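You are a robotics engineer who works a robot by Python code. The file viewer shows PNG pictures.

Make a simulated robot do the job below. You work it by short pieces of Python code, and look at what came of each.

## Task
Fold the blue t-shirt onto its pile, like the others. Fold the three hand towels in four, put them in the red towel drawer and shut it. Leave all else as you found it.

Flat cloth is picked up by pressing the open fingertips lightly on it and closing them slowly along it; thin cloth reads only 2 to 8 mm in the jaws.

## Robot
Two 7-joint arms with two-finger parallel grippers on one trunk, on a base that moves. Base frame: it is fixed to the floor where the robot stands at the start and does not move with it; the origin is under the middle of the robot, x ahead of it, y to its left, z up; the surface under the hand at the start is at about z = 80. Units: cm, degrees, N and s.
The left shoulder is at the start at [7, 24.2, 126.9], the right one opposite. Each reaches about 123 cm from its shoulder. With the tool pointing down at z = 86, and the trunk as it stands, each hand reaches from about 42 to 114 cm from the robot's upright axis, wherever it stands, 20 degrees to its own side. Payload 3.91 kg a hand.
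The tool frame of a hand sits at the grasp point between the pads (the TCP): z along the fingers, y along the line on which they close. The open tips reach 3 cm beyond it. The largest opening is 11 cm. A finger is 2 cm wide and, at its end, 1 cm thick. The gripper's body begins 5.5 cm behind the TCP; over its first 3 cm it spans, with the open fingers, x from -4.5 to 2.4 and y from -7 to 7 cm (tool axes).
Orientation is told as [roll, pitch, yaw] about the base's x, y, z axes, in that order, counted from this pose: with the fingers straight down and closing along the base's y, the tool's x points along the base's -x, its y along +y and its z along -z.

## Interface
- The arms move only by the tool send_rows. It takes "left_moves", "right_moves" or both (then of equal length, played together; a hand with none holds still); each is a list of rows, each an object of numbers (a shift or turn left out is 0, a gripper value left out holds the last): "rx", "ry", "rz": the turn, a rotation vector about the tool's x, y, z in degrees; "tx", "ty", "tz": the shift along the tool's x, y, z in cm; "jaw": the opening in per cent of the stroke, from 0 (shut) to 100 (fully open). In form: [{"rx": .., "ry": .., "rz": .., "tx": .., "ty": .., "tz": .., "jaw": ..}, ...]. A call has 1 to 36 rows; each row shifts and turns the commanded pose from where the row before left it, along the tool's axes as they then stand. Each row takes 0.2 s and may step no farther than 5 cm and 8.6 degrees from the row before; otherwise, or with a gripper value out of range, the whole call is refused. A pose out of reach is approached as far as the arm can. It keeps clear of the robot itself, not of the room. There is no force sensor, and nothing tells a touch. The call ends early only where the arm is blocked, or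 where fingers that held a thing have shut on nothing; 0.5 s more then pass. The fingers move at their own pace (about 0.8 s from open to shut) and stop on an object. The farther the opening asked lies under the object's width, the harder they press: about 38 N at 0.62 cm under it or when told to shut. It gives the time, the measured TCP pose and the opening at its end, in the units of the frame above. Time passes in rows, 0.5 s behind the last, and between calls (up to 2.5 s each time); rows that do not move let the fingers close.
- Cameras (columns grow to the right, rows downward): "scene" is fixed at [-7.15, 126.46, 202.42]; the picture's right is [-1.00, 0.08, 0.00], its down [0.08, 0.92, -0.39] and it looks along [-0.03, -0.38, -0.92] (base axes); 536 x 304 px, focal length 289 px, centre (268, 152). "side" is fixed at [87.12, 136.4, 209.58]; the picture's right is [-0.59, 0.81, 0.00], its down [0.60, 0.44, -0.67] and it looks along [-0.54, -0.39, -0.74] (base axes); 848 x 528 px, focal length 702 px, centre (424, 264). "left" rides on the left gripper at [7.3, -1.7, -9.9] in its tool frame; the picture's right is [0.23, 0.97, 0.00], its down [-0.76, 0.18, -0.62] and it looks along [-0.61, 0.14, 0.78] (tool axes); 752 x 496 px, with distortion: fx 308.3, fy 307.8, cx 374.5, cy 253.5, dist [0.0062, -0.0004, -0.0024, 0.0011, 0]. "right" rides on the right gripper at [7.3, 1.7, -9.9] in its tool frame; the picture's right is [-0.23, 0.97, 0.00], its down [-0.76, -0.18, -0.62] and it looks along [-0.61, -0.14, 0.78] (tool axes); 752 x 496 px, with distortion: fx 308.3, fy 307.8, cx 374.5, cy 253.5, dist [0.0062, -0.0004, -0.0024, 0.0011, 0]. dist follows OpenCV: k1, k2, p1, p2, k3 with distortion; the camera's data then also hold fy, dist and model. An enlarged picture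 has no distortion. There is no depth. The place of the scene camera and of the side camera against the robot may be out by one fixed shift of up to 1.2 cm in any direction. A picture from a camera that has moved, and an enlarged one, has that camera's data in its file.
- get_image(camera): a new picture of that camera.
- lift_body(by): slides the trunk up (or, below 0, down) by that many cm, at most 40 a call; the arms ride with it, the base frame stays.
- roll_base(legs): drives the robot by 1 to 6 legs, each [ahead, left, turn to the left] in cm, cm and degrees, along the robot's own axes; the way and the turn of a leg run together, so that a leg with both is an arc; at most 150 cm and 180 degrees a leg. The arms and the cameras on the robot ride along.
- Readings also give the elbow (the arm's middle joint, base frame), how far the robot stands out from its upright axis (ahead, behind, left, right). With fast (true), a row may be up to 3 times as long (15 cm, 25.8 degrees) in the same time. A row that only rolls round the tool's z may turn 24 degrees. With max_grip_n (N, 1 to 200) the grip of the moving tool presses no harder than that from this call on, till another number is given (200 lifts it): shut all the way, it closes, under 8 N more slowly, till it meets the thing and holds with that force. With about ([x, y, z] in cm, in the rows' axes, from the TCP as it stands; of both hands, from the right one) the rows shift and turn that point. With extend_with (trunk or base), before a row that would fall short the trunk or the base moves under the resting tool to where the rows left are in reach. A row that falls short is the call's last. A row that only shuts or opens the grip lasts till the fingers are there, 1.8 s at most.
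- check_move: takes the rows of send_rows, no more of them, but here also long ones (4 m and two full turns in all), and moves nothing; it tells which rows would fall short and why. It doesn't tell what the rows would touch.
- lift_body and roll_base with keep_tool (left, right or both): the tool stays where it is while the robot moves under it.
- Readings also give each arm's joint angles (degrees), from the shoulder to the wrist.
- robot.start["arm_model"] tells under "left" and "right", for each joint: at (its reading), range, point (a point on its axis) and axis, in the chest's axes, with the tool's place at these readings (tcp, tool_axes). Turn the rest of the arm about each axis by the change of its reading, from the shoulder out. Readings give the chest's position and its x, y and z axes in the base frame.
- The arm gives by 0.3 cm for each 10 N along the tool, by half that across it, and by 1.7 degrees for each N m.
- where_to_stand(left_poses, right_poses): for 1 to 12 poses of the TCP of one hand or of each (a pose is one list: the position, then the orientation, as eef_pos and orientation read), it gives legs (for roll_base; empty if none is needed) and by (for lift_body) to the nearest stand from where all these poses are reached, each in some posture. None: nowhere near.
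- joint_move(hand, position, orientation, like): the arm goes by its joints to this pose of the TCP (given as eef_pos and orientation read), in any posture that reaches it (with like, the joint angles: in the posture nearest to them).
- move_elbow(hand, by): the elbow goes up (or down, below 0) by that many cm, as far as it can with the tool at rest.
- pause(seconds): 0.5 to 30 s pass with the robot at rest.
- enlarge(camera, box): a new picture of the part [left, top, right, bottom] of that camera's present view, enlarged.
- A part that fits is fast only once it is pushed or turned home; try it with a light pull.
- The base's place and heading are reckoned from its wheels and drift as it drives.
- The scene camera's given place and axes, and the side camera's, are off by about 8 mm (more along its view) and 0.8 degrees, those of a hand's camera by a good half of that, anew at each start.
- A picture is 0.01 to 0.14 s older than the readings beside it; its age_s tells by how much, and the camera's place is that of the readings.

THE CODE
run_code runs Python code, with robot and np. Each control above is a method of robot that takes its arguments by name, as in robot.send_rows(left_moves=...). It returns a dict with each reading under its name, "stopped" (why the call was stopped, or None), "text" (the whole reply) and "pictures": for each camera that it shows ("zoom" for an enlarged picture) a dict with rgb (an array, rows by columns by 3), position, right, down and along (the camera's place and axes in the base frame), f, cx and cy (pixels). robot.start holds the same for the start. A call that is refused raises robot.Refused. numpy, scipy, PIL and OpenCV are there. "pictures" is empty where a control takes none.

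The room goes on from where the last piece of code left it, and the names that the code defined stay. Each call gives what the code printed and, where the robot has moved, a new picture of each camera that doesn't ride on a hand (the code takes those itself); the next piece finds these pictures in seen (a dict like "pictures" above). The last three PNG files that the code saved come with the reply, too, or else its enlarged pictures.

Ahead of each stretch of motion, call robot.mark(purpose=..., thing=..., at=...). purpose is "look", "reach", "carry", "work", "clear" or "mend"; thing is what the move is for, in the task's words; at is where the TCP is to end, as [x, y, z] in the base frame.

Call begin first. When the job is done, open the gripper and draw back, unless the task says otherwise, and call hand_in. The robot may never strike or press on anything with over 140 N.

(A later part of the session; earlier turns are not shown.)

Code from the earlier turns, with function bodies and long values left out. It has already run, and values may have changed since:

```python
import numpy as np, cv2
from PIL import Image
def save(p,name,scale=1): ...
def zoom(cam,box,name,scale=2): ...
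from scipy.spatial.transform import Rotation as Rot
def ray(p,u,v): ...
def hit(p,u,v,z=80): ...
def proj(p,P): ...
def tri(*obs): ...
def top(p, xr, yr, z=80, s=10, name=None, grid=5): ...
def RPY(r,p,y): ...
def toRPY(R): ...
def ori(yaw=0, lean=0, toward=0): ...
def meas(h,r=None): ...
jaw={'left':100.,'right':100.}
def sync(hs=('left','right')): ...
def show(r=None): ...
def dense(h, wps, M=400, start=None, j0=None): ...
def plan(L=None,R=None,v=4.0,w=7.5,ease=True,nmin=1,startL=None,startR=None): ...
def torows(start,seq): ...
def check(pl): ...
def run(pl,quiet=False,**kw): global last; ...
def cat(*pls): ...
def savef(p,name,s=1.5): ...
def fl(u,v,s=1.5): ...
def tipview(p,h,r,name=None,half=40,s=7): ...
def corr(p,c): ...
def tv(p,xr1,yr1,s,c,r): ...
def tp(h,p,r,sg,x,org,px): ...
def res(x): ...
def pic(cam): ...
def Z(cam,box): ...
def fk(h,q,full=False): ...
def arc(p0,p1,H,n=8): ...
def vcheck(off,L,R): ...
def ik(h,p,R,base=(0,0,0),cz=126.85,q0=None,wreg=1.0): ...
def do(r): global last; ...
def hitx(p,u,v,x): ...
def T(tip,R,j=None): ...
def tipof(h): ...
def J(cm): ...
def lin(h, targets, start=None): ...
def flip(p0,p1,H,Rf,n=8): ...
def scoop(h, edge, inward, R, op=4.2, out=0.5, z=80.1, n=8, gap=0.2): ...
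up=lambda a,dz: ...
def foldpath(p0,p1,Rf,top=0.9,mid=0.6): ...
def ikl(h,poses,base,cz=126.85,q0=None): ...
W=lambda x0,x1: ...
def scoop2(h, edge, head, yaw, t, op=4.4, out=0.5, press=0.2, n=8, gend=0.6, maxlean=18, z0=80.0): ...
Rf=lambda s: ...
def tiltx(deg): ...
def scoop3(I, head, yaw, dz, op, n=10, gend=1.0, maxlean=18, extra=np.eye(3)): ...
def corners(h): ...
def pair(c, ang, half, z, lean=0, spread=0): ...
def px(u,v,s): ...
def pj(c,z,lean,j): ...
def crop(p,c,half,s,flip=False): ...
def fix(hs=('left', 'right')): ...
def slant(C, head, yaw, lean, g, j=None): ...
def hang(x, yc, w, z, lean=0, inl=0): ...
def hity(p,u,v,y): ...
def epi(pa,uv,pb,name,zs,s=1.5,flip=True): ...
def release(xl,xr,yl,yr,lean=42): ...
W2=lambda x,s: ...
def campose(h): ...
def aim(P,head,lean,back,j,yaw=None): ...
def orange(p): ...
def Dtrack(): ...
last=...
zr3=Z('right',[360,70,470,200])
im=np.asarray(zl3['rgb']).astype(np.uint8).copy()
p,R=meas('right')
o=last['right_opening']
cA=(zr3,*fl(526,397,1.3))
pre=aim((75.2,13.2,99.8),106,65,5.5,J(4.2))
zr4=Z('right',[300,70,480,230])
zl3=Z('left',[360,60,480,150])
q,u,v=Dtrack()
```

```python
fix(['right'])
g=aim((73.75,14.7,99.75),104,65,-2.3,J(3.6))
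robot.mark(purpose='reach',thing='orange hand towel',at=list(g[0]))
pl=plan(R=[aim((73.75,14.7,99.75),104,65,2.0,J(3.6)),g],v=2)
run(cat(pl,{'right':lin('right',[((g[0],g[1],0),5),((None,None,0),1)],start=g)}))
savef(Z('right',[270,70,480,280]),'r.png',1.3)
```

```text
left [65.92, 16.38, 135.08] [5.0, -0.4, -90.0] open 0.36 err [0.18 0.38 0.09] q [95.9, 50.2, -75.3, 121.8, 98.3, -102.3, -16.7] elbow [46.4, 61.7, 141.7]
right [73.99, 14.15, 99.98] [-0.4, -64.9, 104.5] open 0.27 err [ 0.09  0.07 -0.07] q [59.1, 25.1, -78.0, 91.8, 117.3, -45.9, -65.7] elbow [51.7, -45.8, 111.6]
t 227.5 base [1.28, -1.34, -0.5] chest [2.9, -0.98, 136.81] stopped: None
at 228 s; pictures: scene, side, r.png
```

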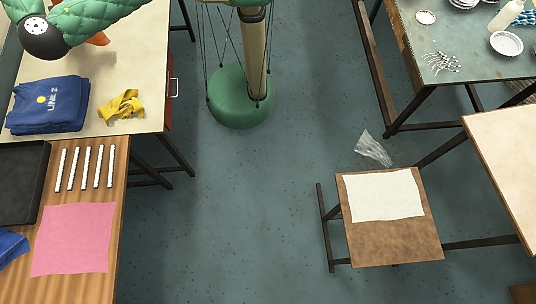

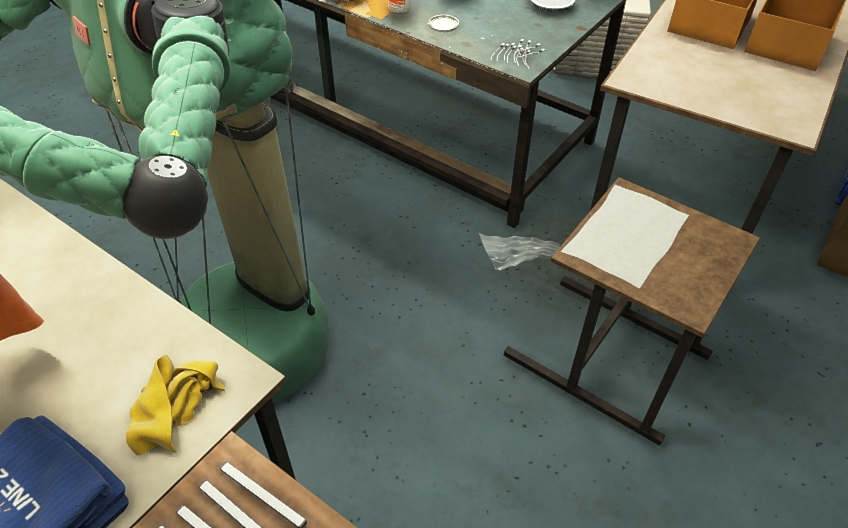

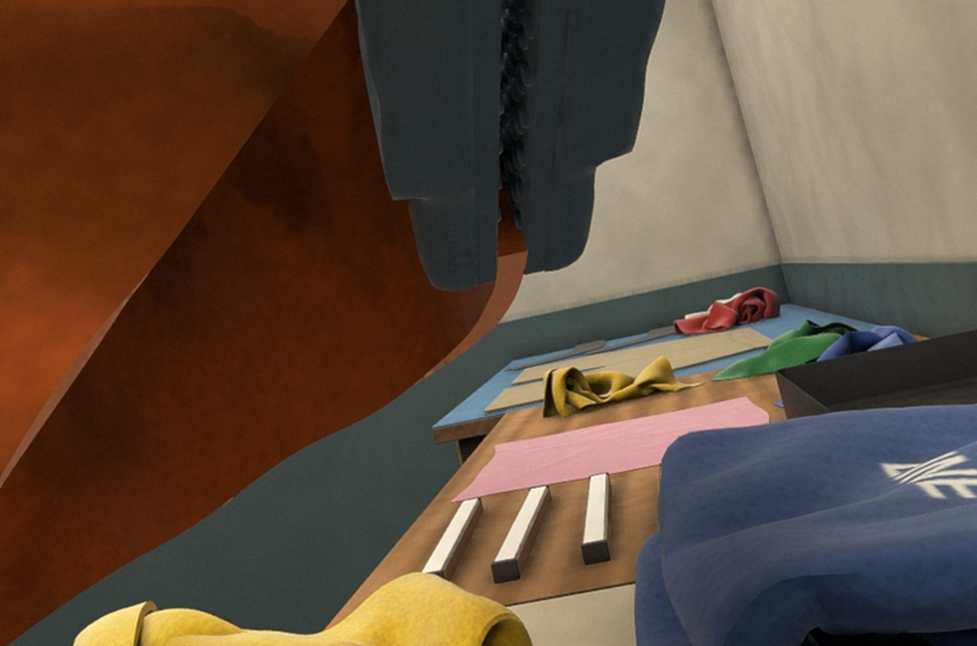

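```python
def hang2(y,xl,xr,z,lean=0,inl=25,inr=0):
    A=Rot.from_euler('x',lean,degrees=True).as_matrix()
    return T((xl,y,z),A@ori(-180,inl,0)),T((xr,y,z),A@ori(180,inr,180))
hl,hr=hang2(-8,55,88,116,10)
pl=plan(L=[T((62,10,127),ori(-120,10,0)),T((57,0,119),ori(-155,20,0)),hl],R=[T((80,8,104),ori(128,48,128)),T((86,0,112),ori(158,22,150)),hr],v=3,w=7)
print(max(np.linalg.norm(a[0]+3*a[1][:,2]-b[0]-3*b[1][:,2]) for a,b in zip(pl['left'],pl['right'])))
Wp=[hang2(-12,55,88,108,5),hang2(-3,55,88,99,5),hang2(13,55,88,92,10),hang2(3,55,88,90,25),hang2(-4,55,88,82.3,38)]
pl2=plan(L=[w[0] for w in Wp],R=[w[1] for w in Wp],v=4,startL=hl[:2],startR=hr[:2])
c=check(cat(pl,pl2))
robot.mark(purpose='carry',thing='orange hand towel',at=list(hr[0]))
if 'every row' in c['text']:
    run(pl)
    L27=pic('left');R27=pic('right'); savef(L27,'l.png',1.2); savef(R27,'r.png',1.2)
```

```text
33.280931492497096
33 rows; every row is in reach
left [53.79, -8.54, 118.87] [-10.5, 24.3, 175.6] open 0.36 err [ 0.06 -0.07  0.19] q [97.0, 18.0, -96.7, 131.9, 72.5, -100.8, -68.4] elbow [61.2, 35.5, 143.1]
right [87.95, -8.69, 118.93] [-9.9, 0.2, 179.9] open 0.24 err [-0.05 -0.17 -0.02] q [88.0, 31.6, -85.5, 89.1, 93.0, -84.8, -123.4] elbow [55.9, -51.3, 135.7]
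t 231.9 base [1.28, -1.35, -0.6] chest [3.01, -1.4, 137.0] stopped: None
at 233 s; pictures: scene, side, l.png, r.png
```

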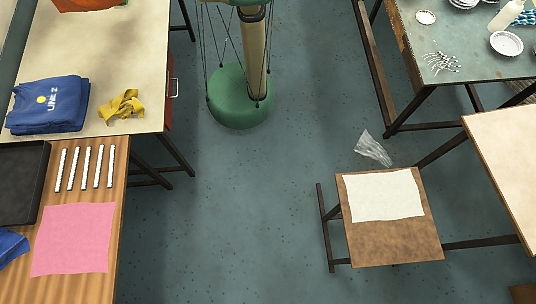

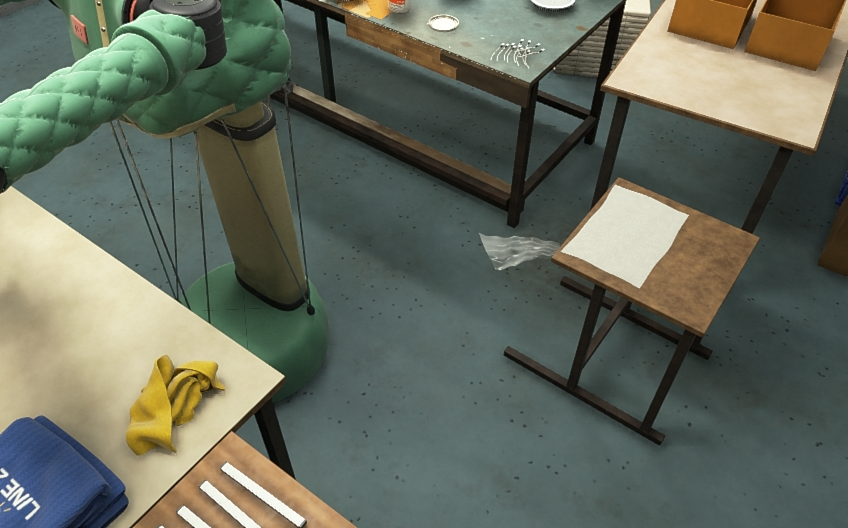

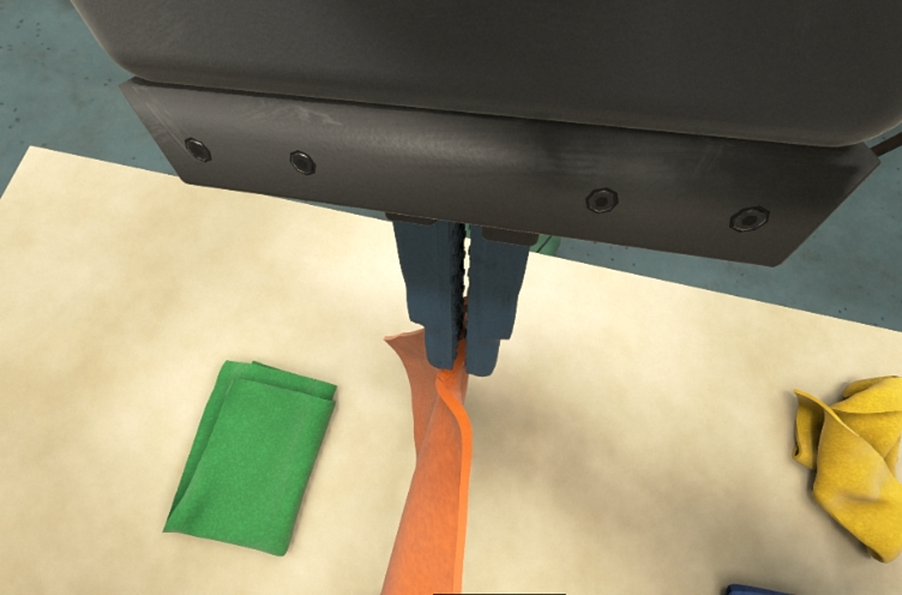

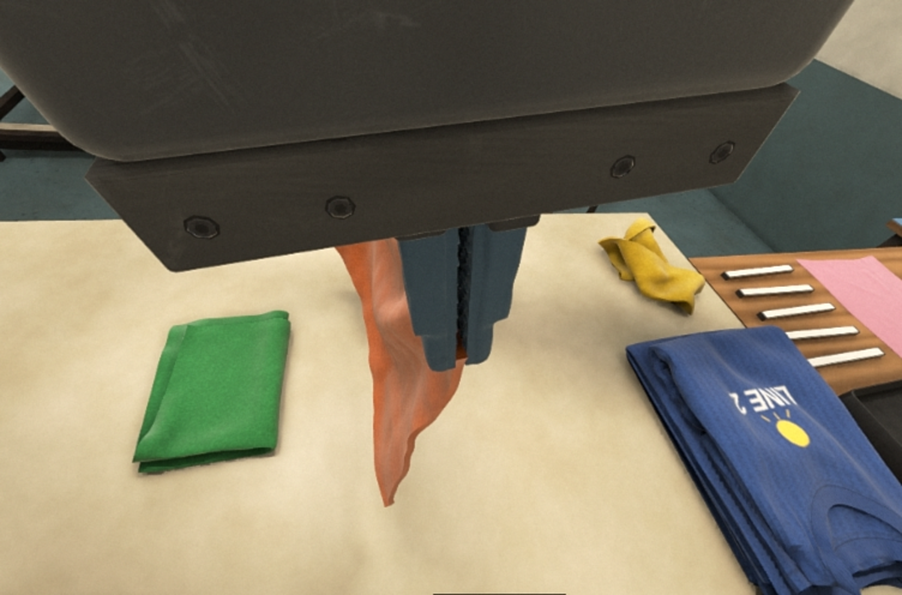

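```python
robot.mark(purpose='work',thing='orange hand towel',at=[88,15,95.5])
Wp=[hang2(-8,54.9,88.2,110,6),hang2(-5.5,54.9,88.2,106,4),hang2(2,54.9,88.2,99,2),hang2(15,54.9,88.2,92.5,6)]
pl=plan(L=[w[0] for w in Wp],R=[w[1] for w in Wp],v=2.8,w=6); run(pl)
L28=pic('left');R28=pic('right'); savef(R28,'r.png',1.2)
Image.fromarray(np.hstack([top(L28,(45,95),(-12,22),80.4,14),top(R28,(45,95),(-12,22),80.4,14)])).save('a.png')
s=Z('scene',[40,10,150,70]); save(s,'b.png',1.5)
```

```text
left [53.6, 14.76, 95.34] [-6.3, 24.7, 177.5] open 0.36 err [-0.03  0.04  0.14] q [84.3, 46.2, -120.6, 138.4, 35.8, -81.9, -76.1] elbow [48.7, 59.2, 131.1]
right [88.2, 14.71, 95.56] [-6.0, 0.1, 180.0] open 0.24 err [0.   0.02 0.08] q [76.8, 7.2, -93.5, 68.8, 81.8, -74.9, -118.4] elbow [60.8, -29.3, 124.3]
t 238.2 base [1.28, -1.34, -0.5] chest [2.94, -0.85, 136.82] stopped: None
at 239 s; pictures: scene, side, r.png, a.png, b.png
```

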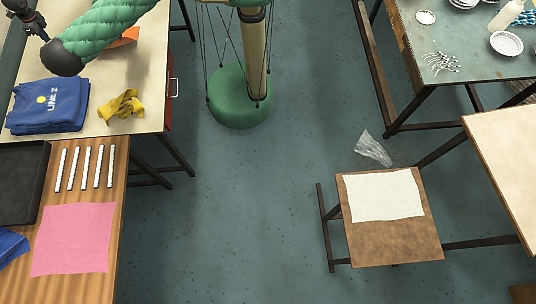

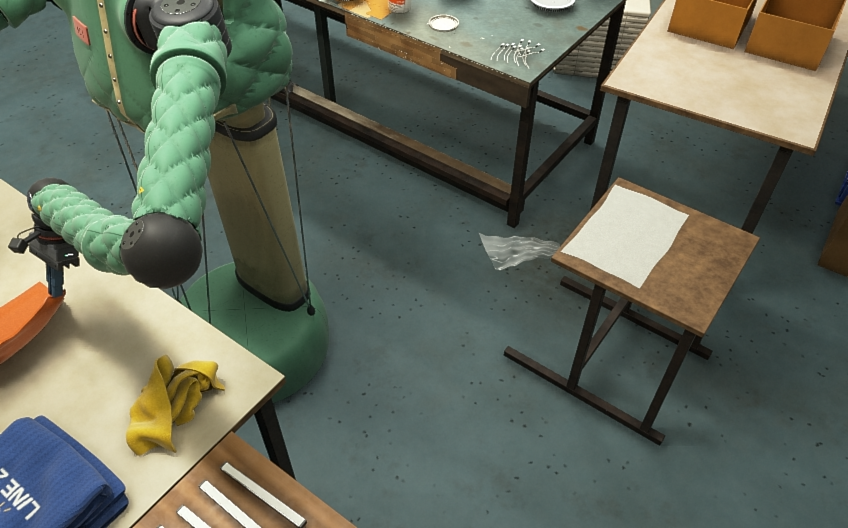

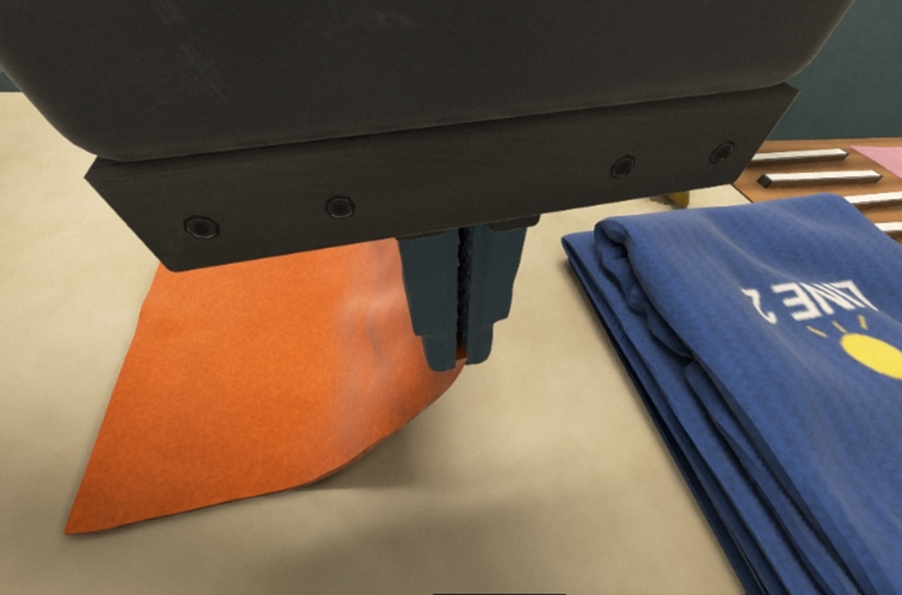

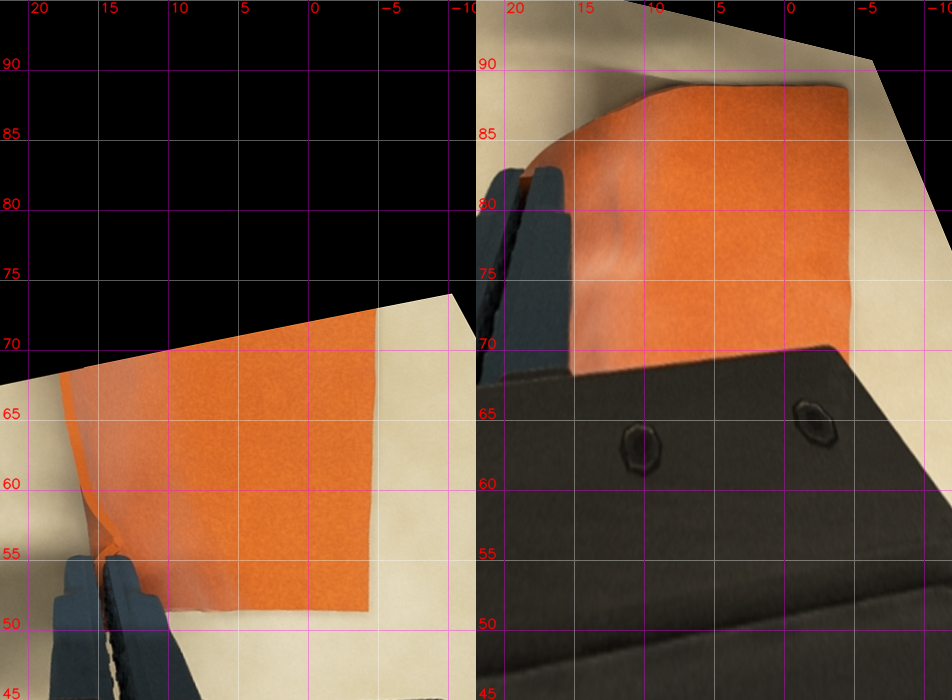

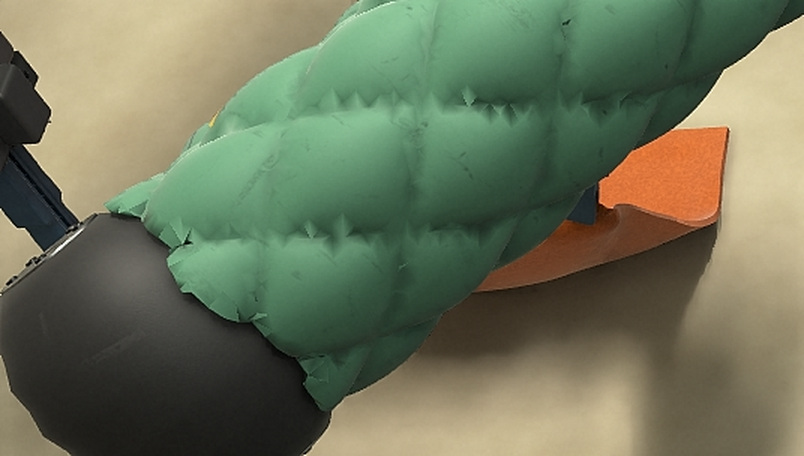

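```python
robot.mark(purpose='work',thing='orange hand towel',at=[88,-3.5,84.7])
Wp=[hang2(9.3,54.6,87.9,91.8,14),hang2(3,54.5,87.8,88,28),hang2(-1.7,54.5,87.8,82.4,40)]
pl=plan(L=[w[0] for w in Wp],R=[w[1] for w in Wp],v=2.4,w=6)
c=check(pl)
if 'every row' in c['text']: run(pl)
zl=Z('left',[200,40,560,300]); zr=Z('right',[200,40,560,300]); savef(zl,'l.png',1.3); savef(zr,'r.png',1.3)
Image.fromarray(np.hstack([top(zl,(46,62),(-9,13),80.5,25,grid=2),top(zr,(78,94),(-9,13),80.5,25,grid=2)])).save('a.png')
```

```text
11 rows; every row is in reach
left [53.26, -3.63, 84.67] [-42.3, 19.0, 163.7] open 0.36 err [ 0.03 -0.18  0.19] q [77.6, 6.9, -125.5, 112.3, 54.7, -107.8, -70.8] elbow [61.2, 25.7, 123.2]
right [87.85, -3.78, 84.71] [-40.1, 0.4, 179.8] open 0.24 err [ 0.05 -0.15  0.01] q [57.9, 28.0, -77.9, 74.8, 97.1, -52.7, -148.9] elbow [50.2, -48.3, 111.2]
t 242.2 base [1.28, -1.34, -0.6] chest [2.96, -1.49, 136.79] stopped: None
at 242 s; pictures: scene, side, l.png, r.png, a.png
```

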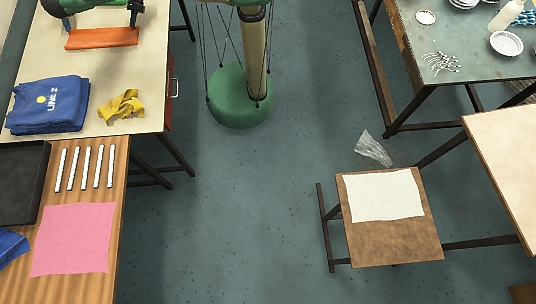

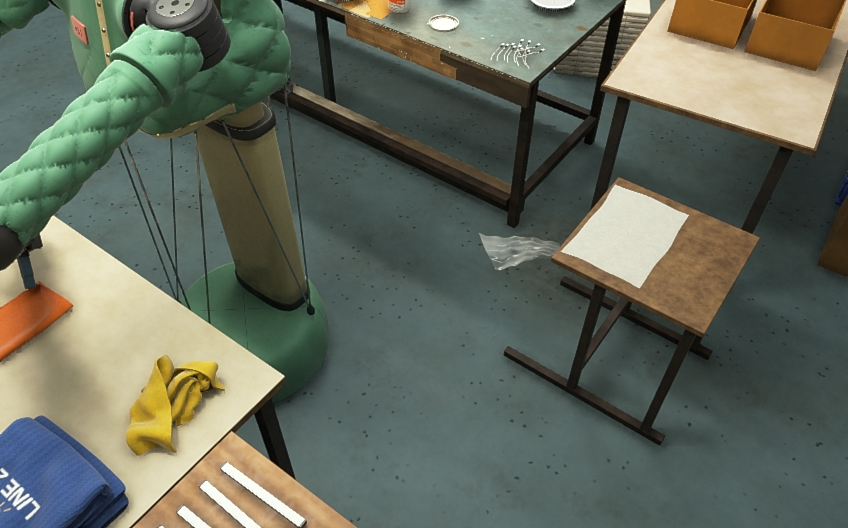

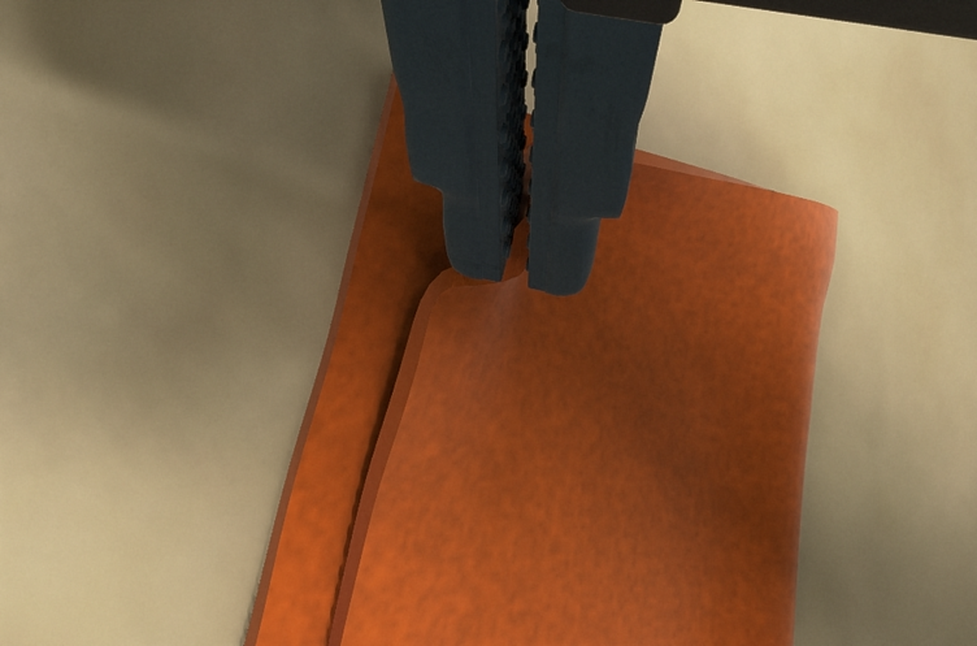

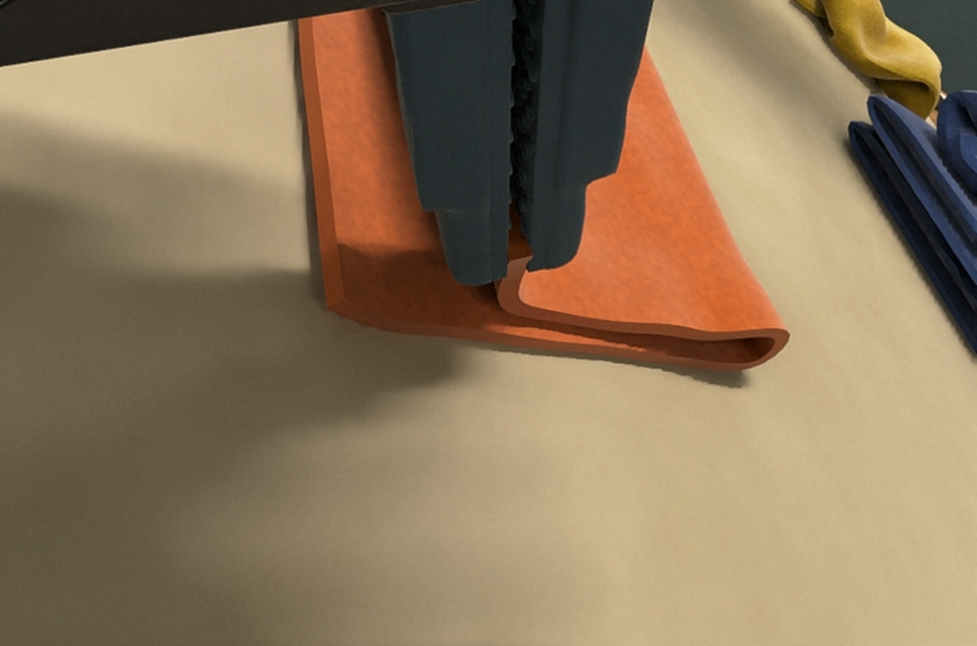

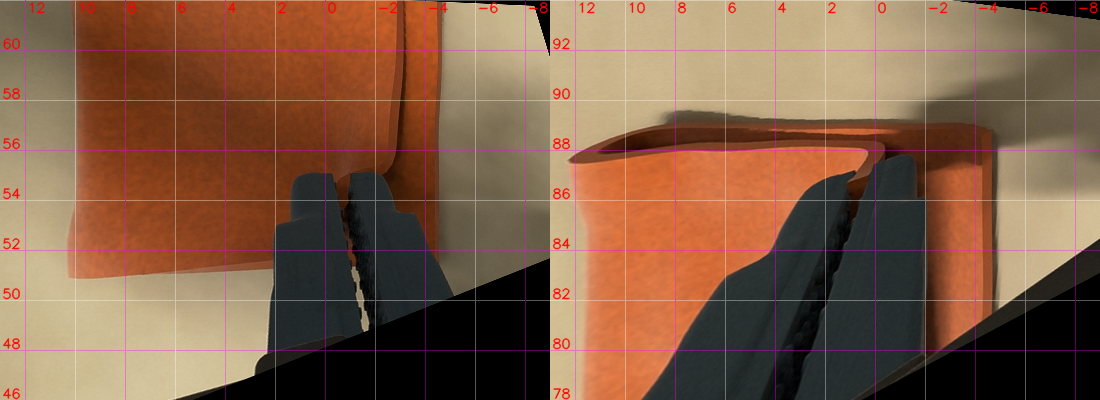

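```python
robot.mark(purpose='work',thing='orange hand towel',at=[88,-4.3,84.5])
def hj(y,z,lean,j): return [(w[0],w[1],j) for w in hang2(y,54.5,87.9,z,lean)]
steps=[(hj(-2.3,82.2,40,0),2),(hj(-2.5,82.6,40,J(1.8)),3),(hj(-5.3,84.6,38,J(2.4)),2)]
run({h:lin(h,[(s[i],n) for s,n in steps]) for i,h in enumerate(('left','right'))},quiet=True)
robot.mark(purpose='reach',thing='orange hand towel',at=[87,2,90])
pl=plan(L=[T((54,-5,91),Rot.from_euler('x',25,degrees=True).as_matrix()@ori(-165,15,0)),T((54,15,98),ori(-110,5,0),J(4)),T((54,40,100),ori(-50))],
        R=[T((88,-6,89),ori(165,25,90),J(4)),T((88,-1,90),ori(120,8,120),J(5.3)),T((87,2,87),ori(90,6,180))],v=4.2,w=8)
c=check(pl)
if 'every row' in c['text']: run(pl)
R29=pic('right'); L29=pic('left'); top(R29,(66,94),(-9,14),80.6,22,'a.png',grid=2); savef(L29,'l.png',1.4)
s=Z('scene',[55,20,150,65]); top(s,(46,94),(-9,14),80.6,14,'b.png',grid=2)
```

```text
20 rows; every row is in reach
left [53.96, 40.04, 103.01] [-0.2, -0.2, -50.1] open 3.96 err [-0.04  0.04  0.01] q [73.0, 82.2, -91.0, 132.0, 75.8, -78.0, 2.0] elbow [20.0, 75.9, 133.6]
right [87.35, 1.93, 90.09] [5.7, -0.1, 90.0] open 5.25 err [ 0.04 -0.07  0.11] q [73.0, 15.8, -93.0, 71.6, 81.3, -80.4, -33.9] elbow [58.8, -37.3, 121.2]
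t 250.0 base [1.28, -1.34, -0.5] chest [2.75, -0.7, 136.82] stopped: None
at 250 s; pictures: scene, side, a.png, l.png, b.png
```

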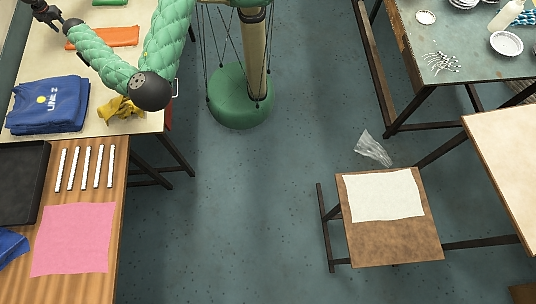

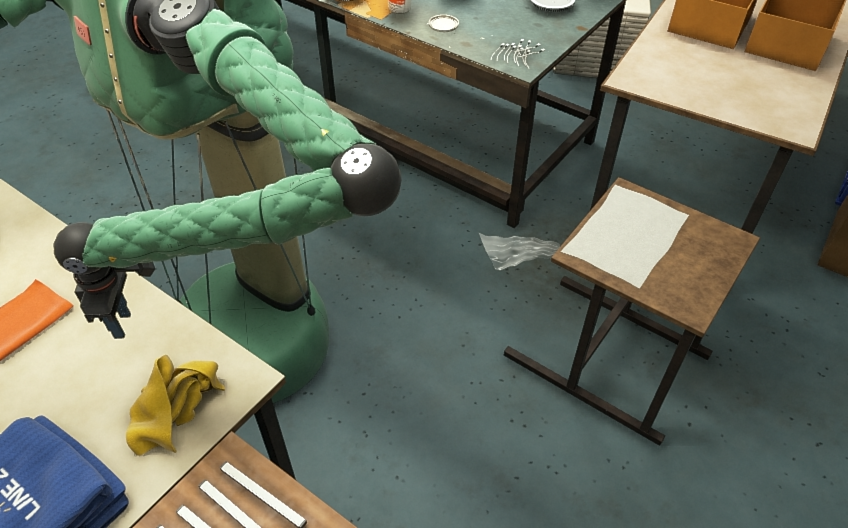

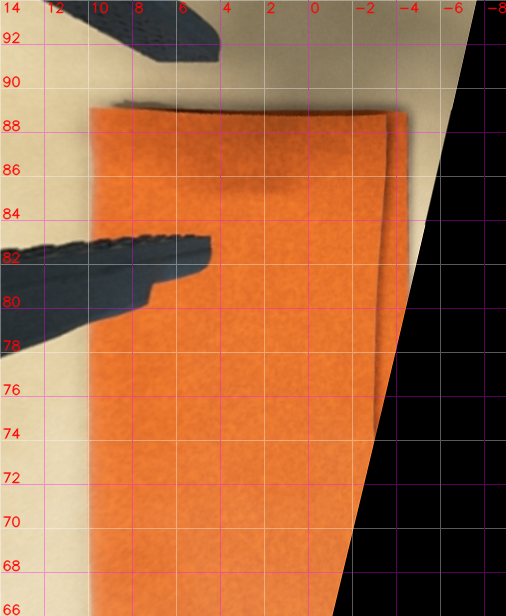

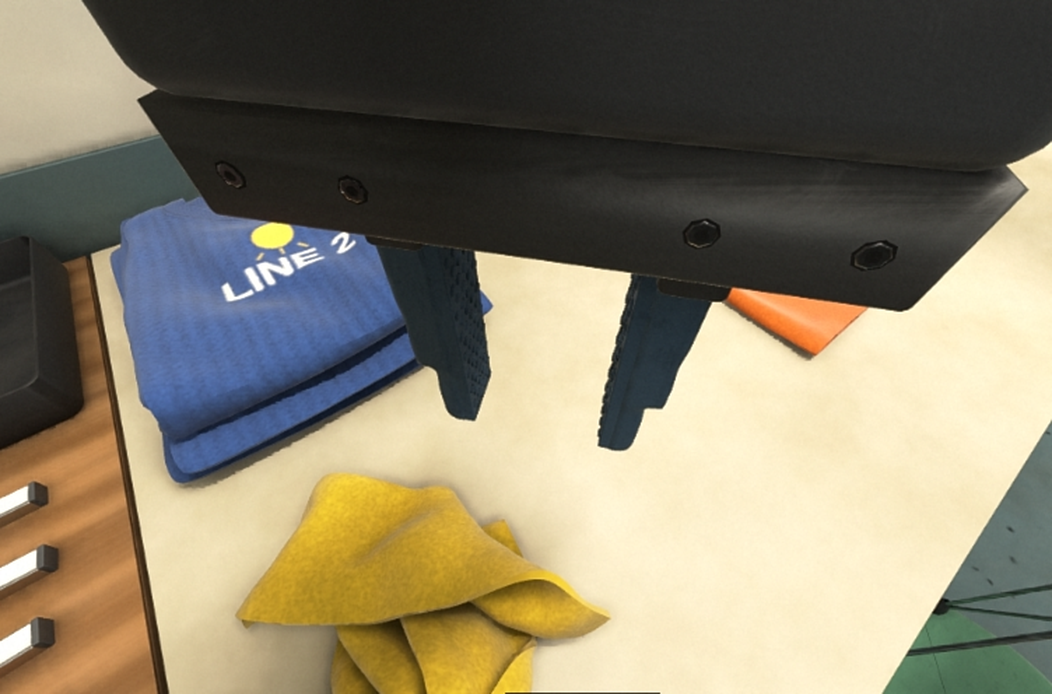

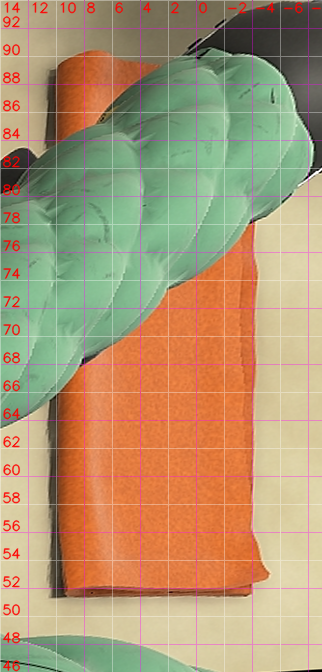

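```python
fix(['right'])
aR,sR=scoop3((84.3,2.2,80.55),180,90,0.6,5.2,n=9,maxlean=20)
robot.mark(purpose='reach',thing='orange hand towel',at=list(aR[0]))
run(cat(plan(R=[up(aR,1.3)],v=2.5),{'right':[up(aR,0.5),aR]}),quiet=True)
robot.mark(purpose='work',thing='orange hand towel',at=[57,2.2,85])
run({'right':sR})
savef(Z('right',[230,60,530,300]),'a.png',1.0)
if last['right_opening']>0.5:
    run(plan(R=[T((81,2.2,86),ori(90,12,180))],v=2.2))
savef(Z('right',[180,0,580,300]),'r.png',1.2)
```

```text
left [53.97, 40.04, 103.01] [-0.2, -0.2, -50.1] open 3.96 err [-0.03  0.04  0.01] q [72.9, 82.1, -91.1, 132.0, 75.7, -77.9, 2.0] elbow [20.1, 75.9, 133.7]
right [85.93, 2.25, 83.39] [19.7, 0.1, 90.0] open 0.84 err [0.13 0.05 0.19] q [68.5, 10.5, -92.6, 58.7, 89.5, -86.4, -42.4] elbow [58.2, -32.4, 117.1]
t 254.1 base [1.28, -1.34, -0.5] chest [2.71, -0.68, 136.92] stopped: None
left [53.97, 40.04, 103.02] [-0.2, -0.2, -50.1] open 3.96 err [-0.03  0.04  0.02] q [72.9, 82.2, -91.0, 132.0, 75.8, -77.9, 1.9] elbow [20.1, 75.9, 133.6]
right [81.58, 2.27, 88.9] [11.8, -0.1, 89.8] open 0.72 err [-0.04  0.07 -0.03] q [71.4, 17.5, -93.3, 77.1, 84.5, -83.0, -30.5] elbow [57.9, -38.9, 120.0]
t 255.5 base [1.28, -1.34, -0.5] chest [2.71, -0.73, 136.86] stopped: None
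at 256 s; pictures: scene, side, a.png, r.png
```

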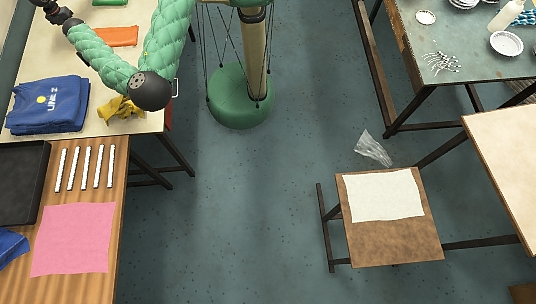

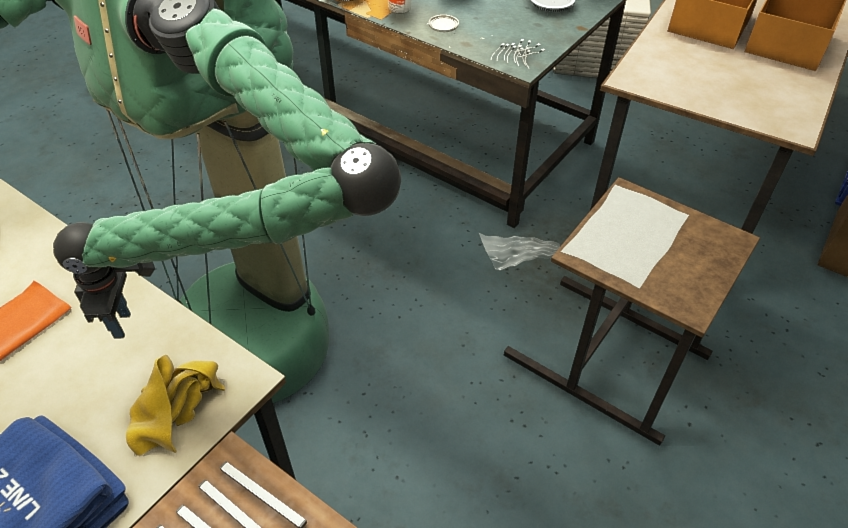

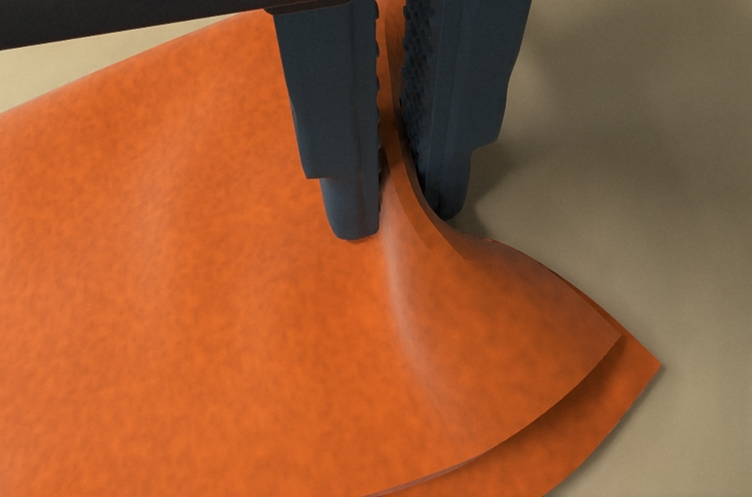

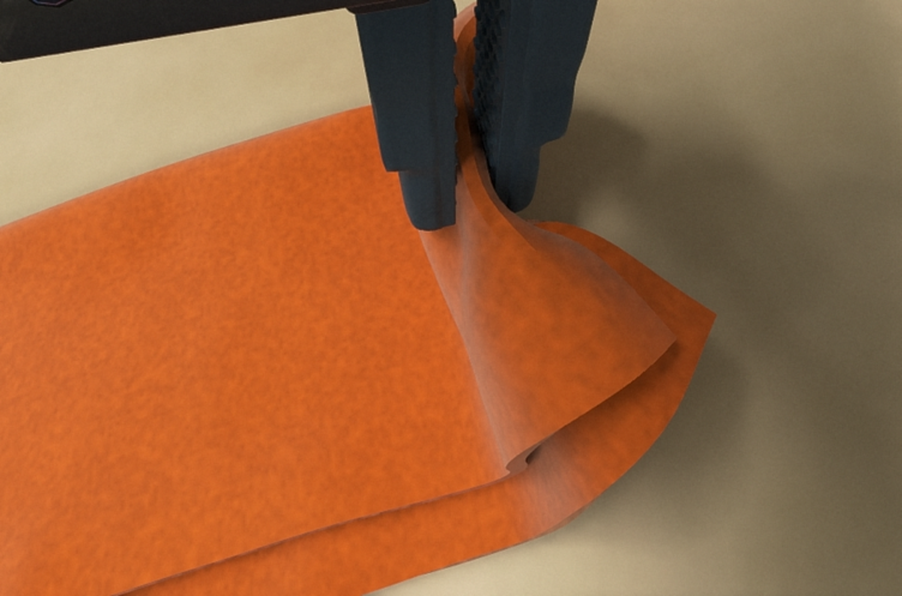

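```python
robot.mark(purpose='work',thing='orange hand towel',at=[55,2.2,85.3])
pl=plan(R=[T((71,2.2,93),ori(90,12,0)),T((63.5,2.2,89.3),ori(90,32,0)),T((57,2.2,83.3),ori(90,45,0))],v=2.6,w=7)
c=check(pl)
if 'every row' in c['text']: run(pl)
zr=Z('right',[200,0,600,300]); savef(zr,'r.png',1.3)
d=Z('side',[0,260,130,370]); save(d,'a.png',1.2)
s=Z('scene',[85,15,150,55]); top(s,(46,78),(-9,14),80.6,20,'b.png',grid=2)
```

```text
14 rows; every row is in reach
left [53.96, 40.04, 103.01] [-0.2, -0.2, -50.1] open 3.96 err [-0.04  0.04  0.01] q [72.9, 82.0, -91.1, 131.7, 75.8, -77.9, 1.8] elbow [20.2, 75.9, 133.6]
right [54.94, 2.21, 85.19] [-45.4, 0.1, 90.0] open 0.69 err [ 0.06  0.01 -0.23] q [64.4, 23.1, -115.2, 121.9, 7.3, -92.9, 23.2] elbow [53.3, -44.3, 113.5]
t 259.4 base [1.28, -1.34, -0.5] chest [2.52, -0.76, 136.9] stopped: None
at 259 s; pictures: scene, side, r.png, a.png, b.png
```

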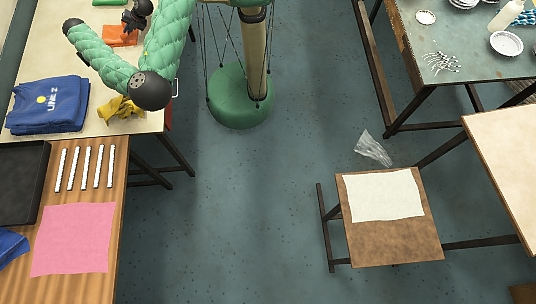

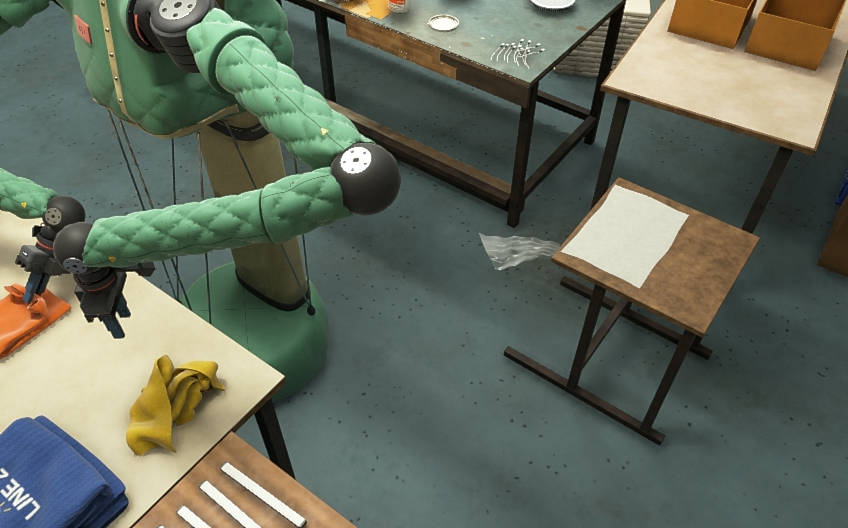

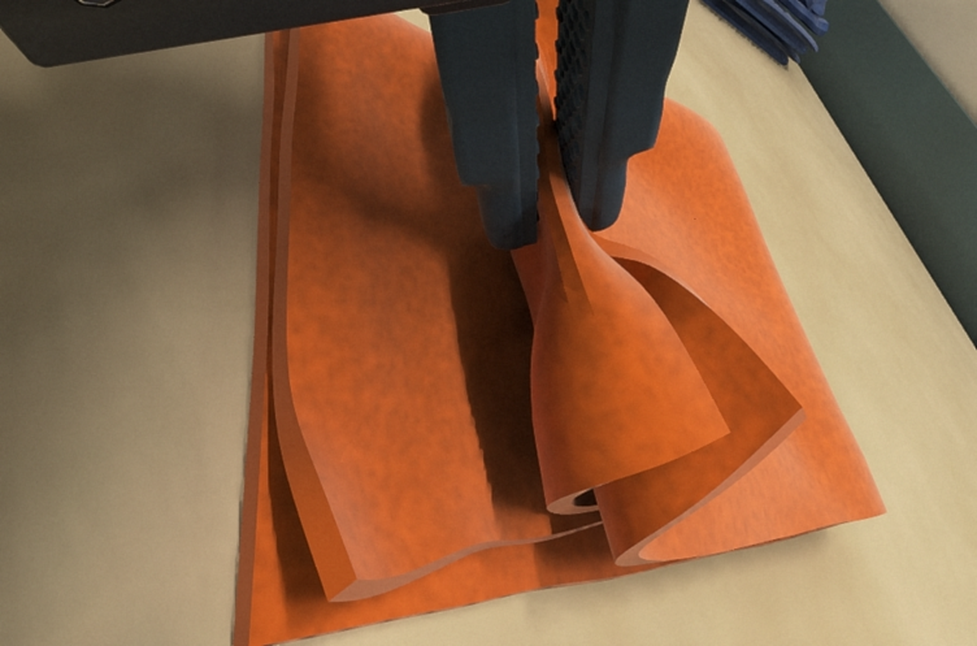

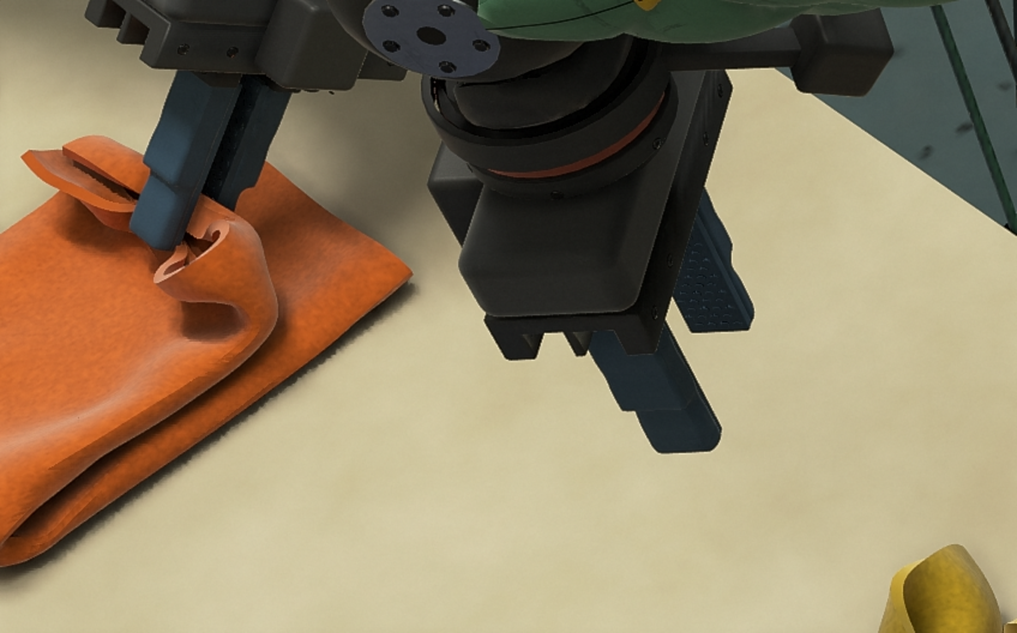

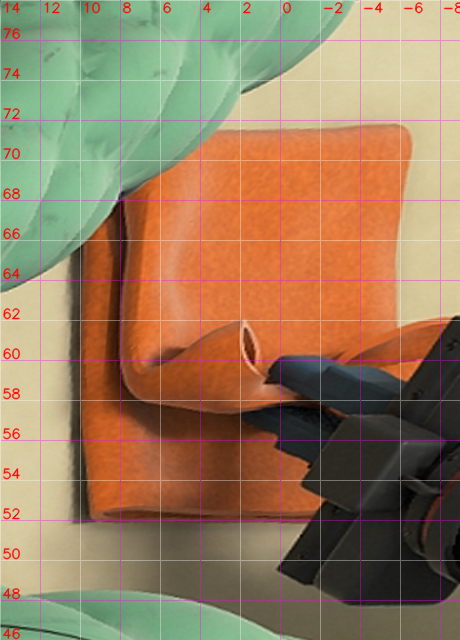

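```python
robot.mark(purpose='clear',thing='orange hand towel',at=[50,2,96])
p1={'right':lin('right',[(T((56.4,2.4,83.6),ori(90,56,0),0),2),(T((56.0,2.4,83.6),ori(90,52,0),J(2.6)),3),(T((50.5,2.4,83.0),ori(90,36,0),J(2.6)),5)])}
jaw['right']=J(2.6)
p2=plan(R=[T((50,2,88),ori(85,22,0)),T((54,3,97),ori(50,5,0),J(4))],v=3.5,w=8,startR=p1['right'][-1][:2]); jaw['right']=0
pl=cat(p1,p2); c=check(pl)
if 'every row' in c['text']: run(pl)
R30=pic('right'); savef(R30,'r.png',1.2)
d=Z('side',[0,260,130,370]); save(d,'a.png',1.2)
s=Z('scene',[85,15,150,55]); top(s,(46,78),(-9,14),81,20,'b.png',grid=2)
```

```text
18 rows; every row is in reach
left [53.96, 40.03, 103.01] [-0.2, -0.2, -50.1] open 3.96 err [-0.04  0.03  0.01] q [72.9, 82.1, -91.0, 131.8, 75.9, -78.0, 1.8] elbow [20.2, 75.9, 133.6]
right [53.74, 2.95, 99.79] [-4.0, -3.1, 49.9] open 3.9 err [ 0.   -0.05 -0.2 ] q [61.3, 26.6, -83.9, 125.5, 59.3, -99.1, 44.2] elbow [52.0, -47.1, 113.2]
t 263.5 base [1.28, -1.34, -0.5] chest [2.55, -0.78, 136.82] stopped: None
at 263 s; pictures: scene, side, r.png, a.png, b.png
```

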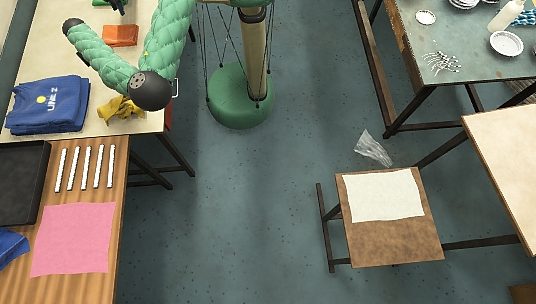

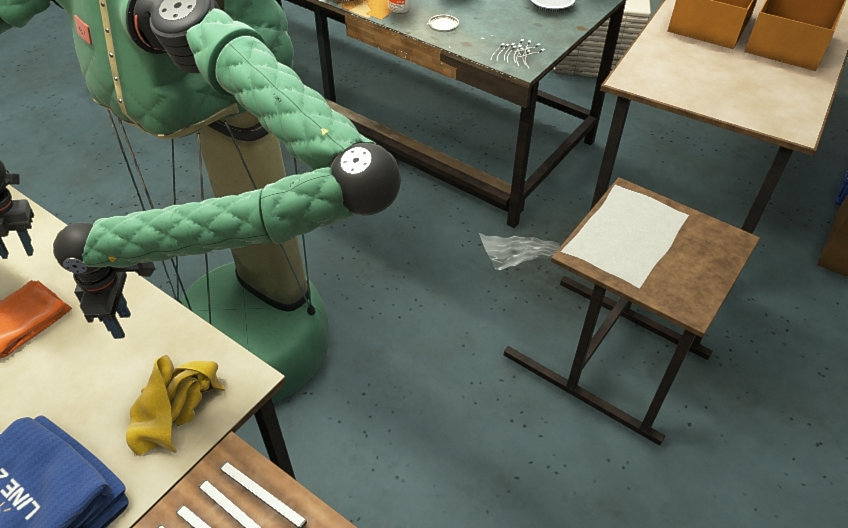

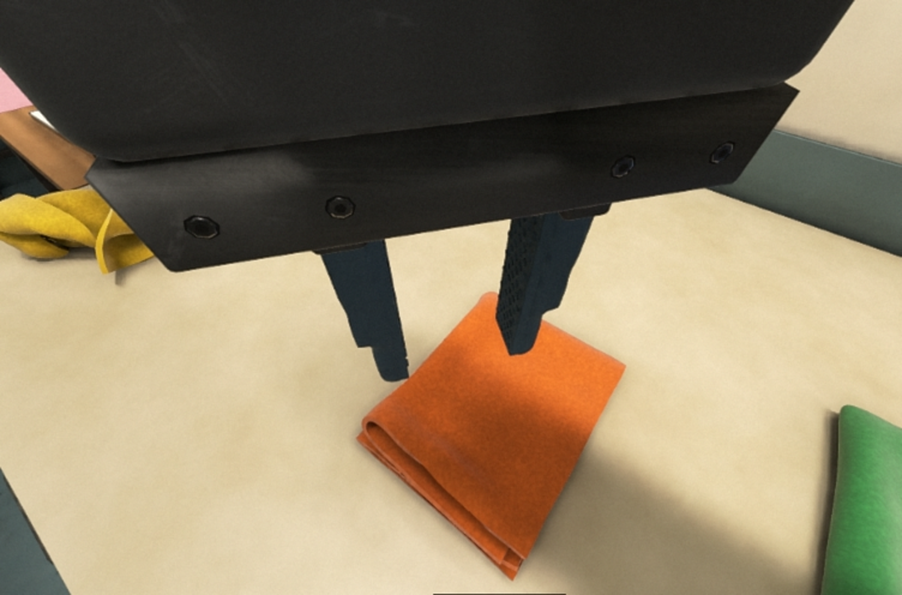

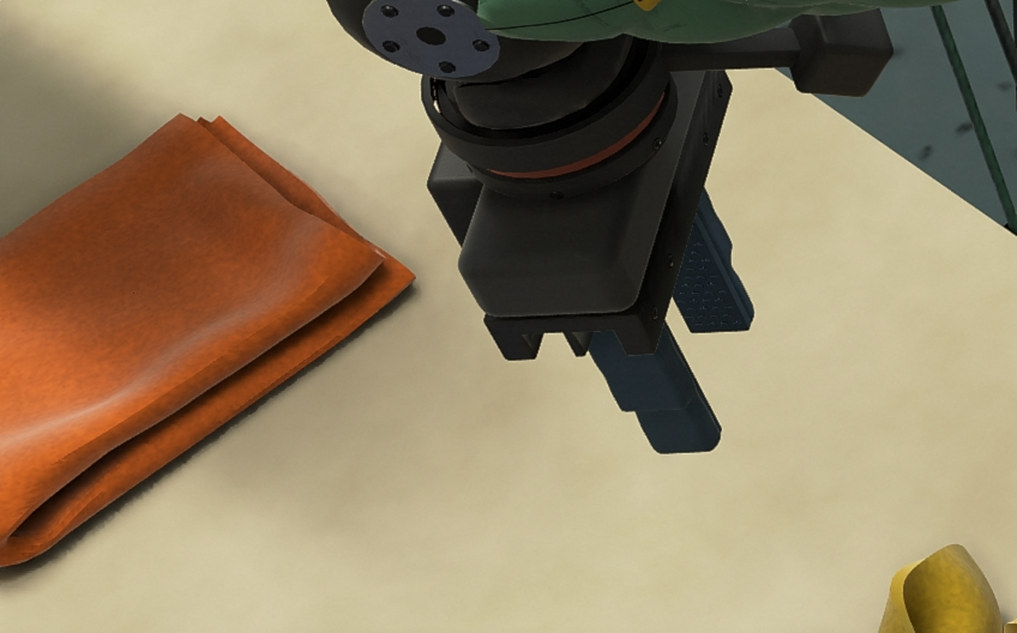

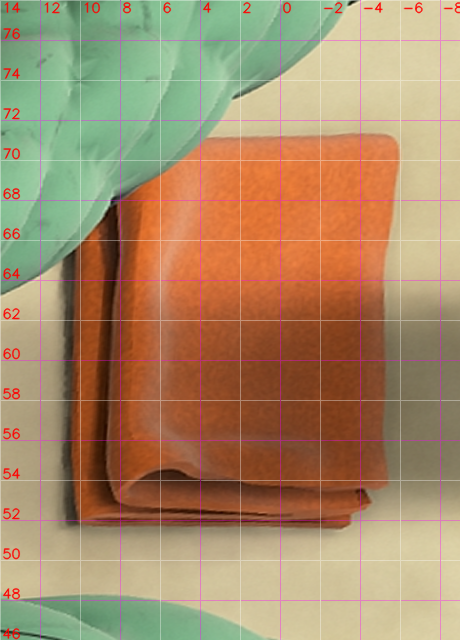

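```python
dy=Z('side',[115,345,235,462]); save(dy,'a.png',1.6)
zy=Z('left',[300,0,600,180]); savef(zy,'l.png',1.5)
sy=Z('scene',[92,85,152,128]); save(sy,'b.png',1.8)
```

```text
at 263 s; pictures: a.png, l.png, b.png
```

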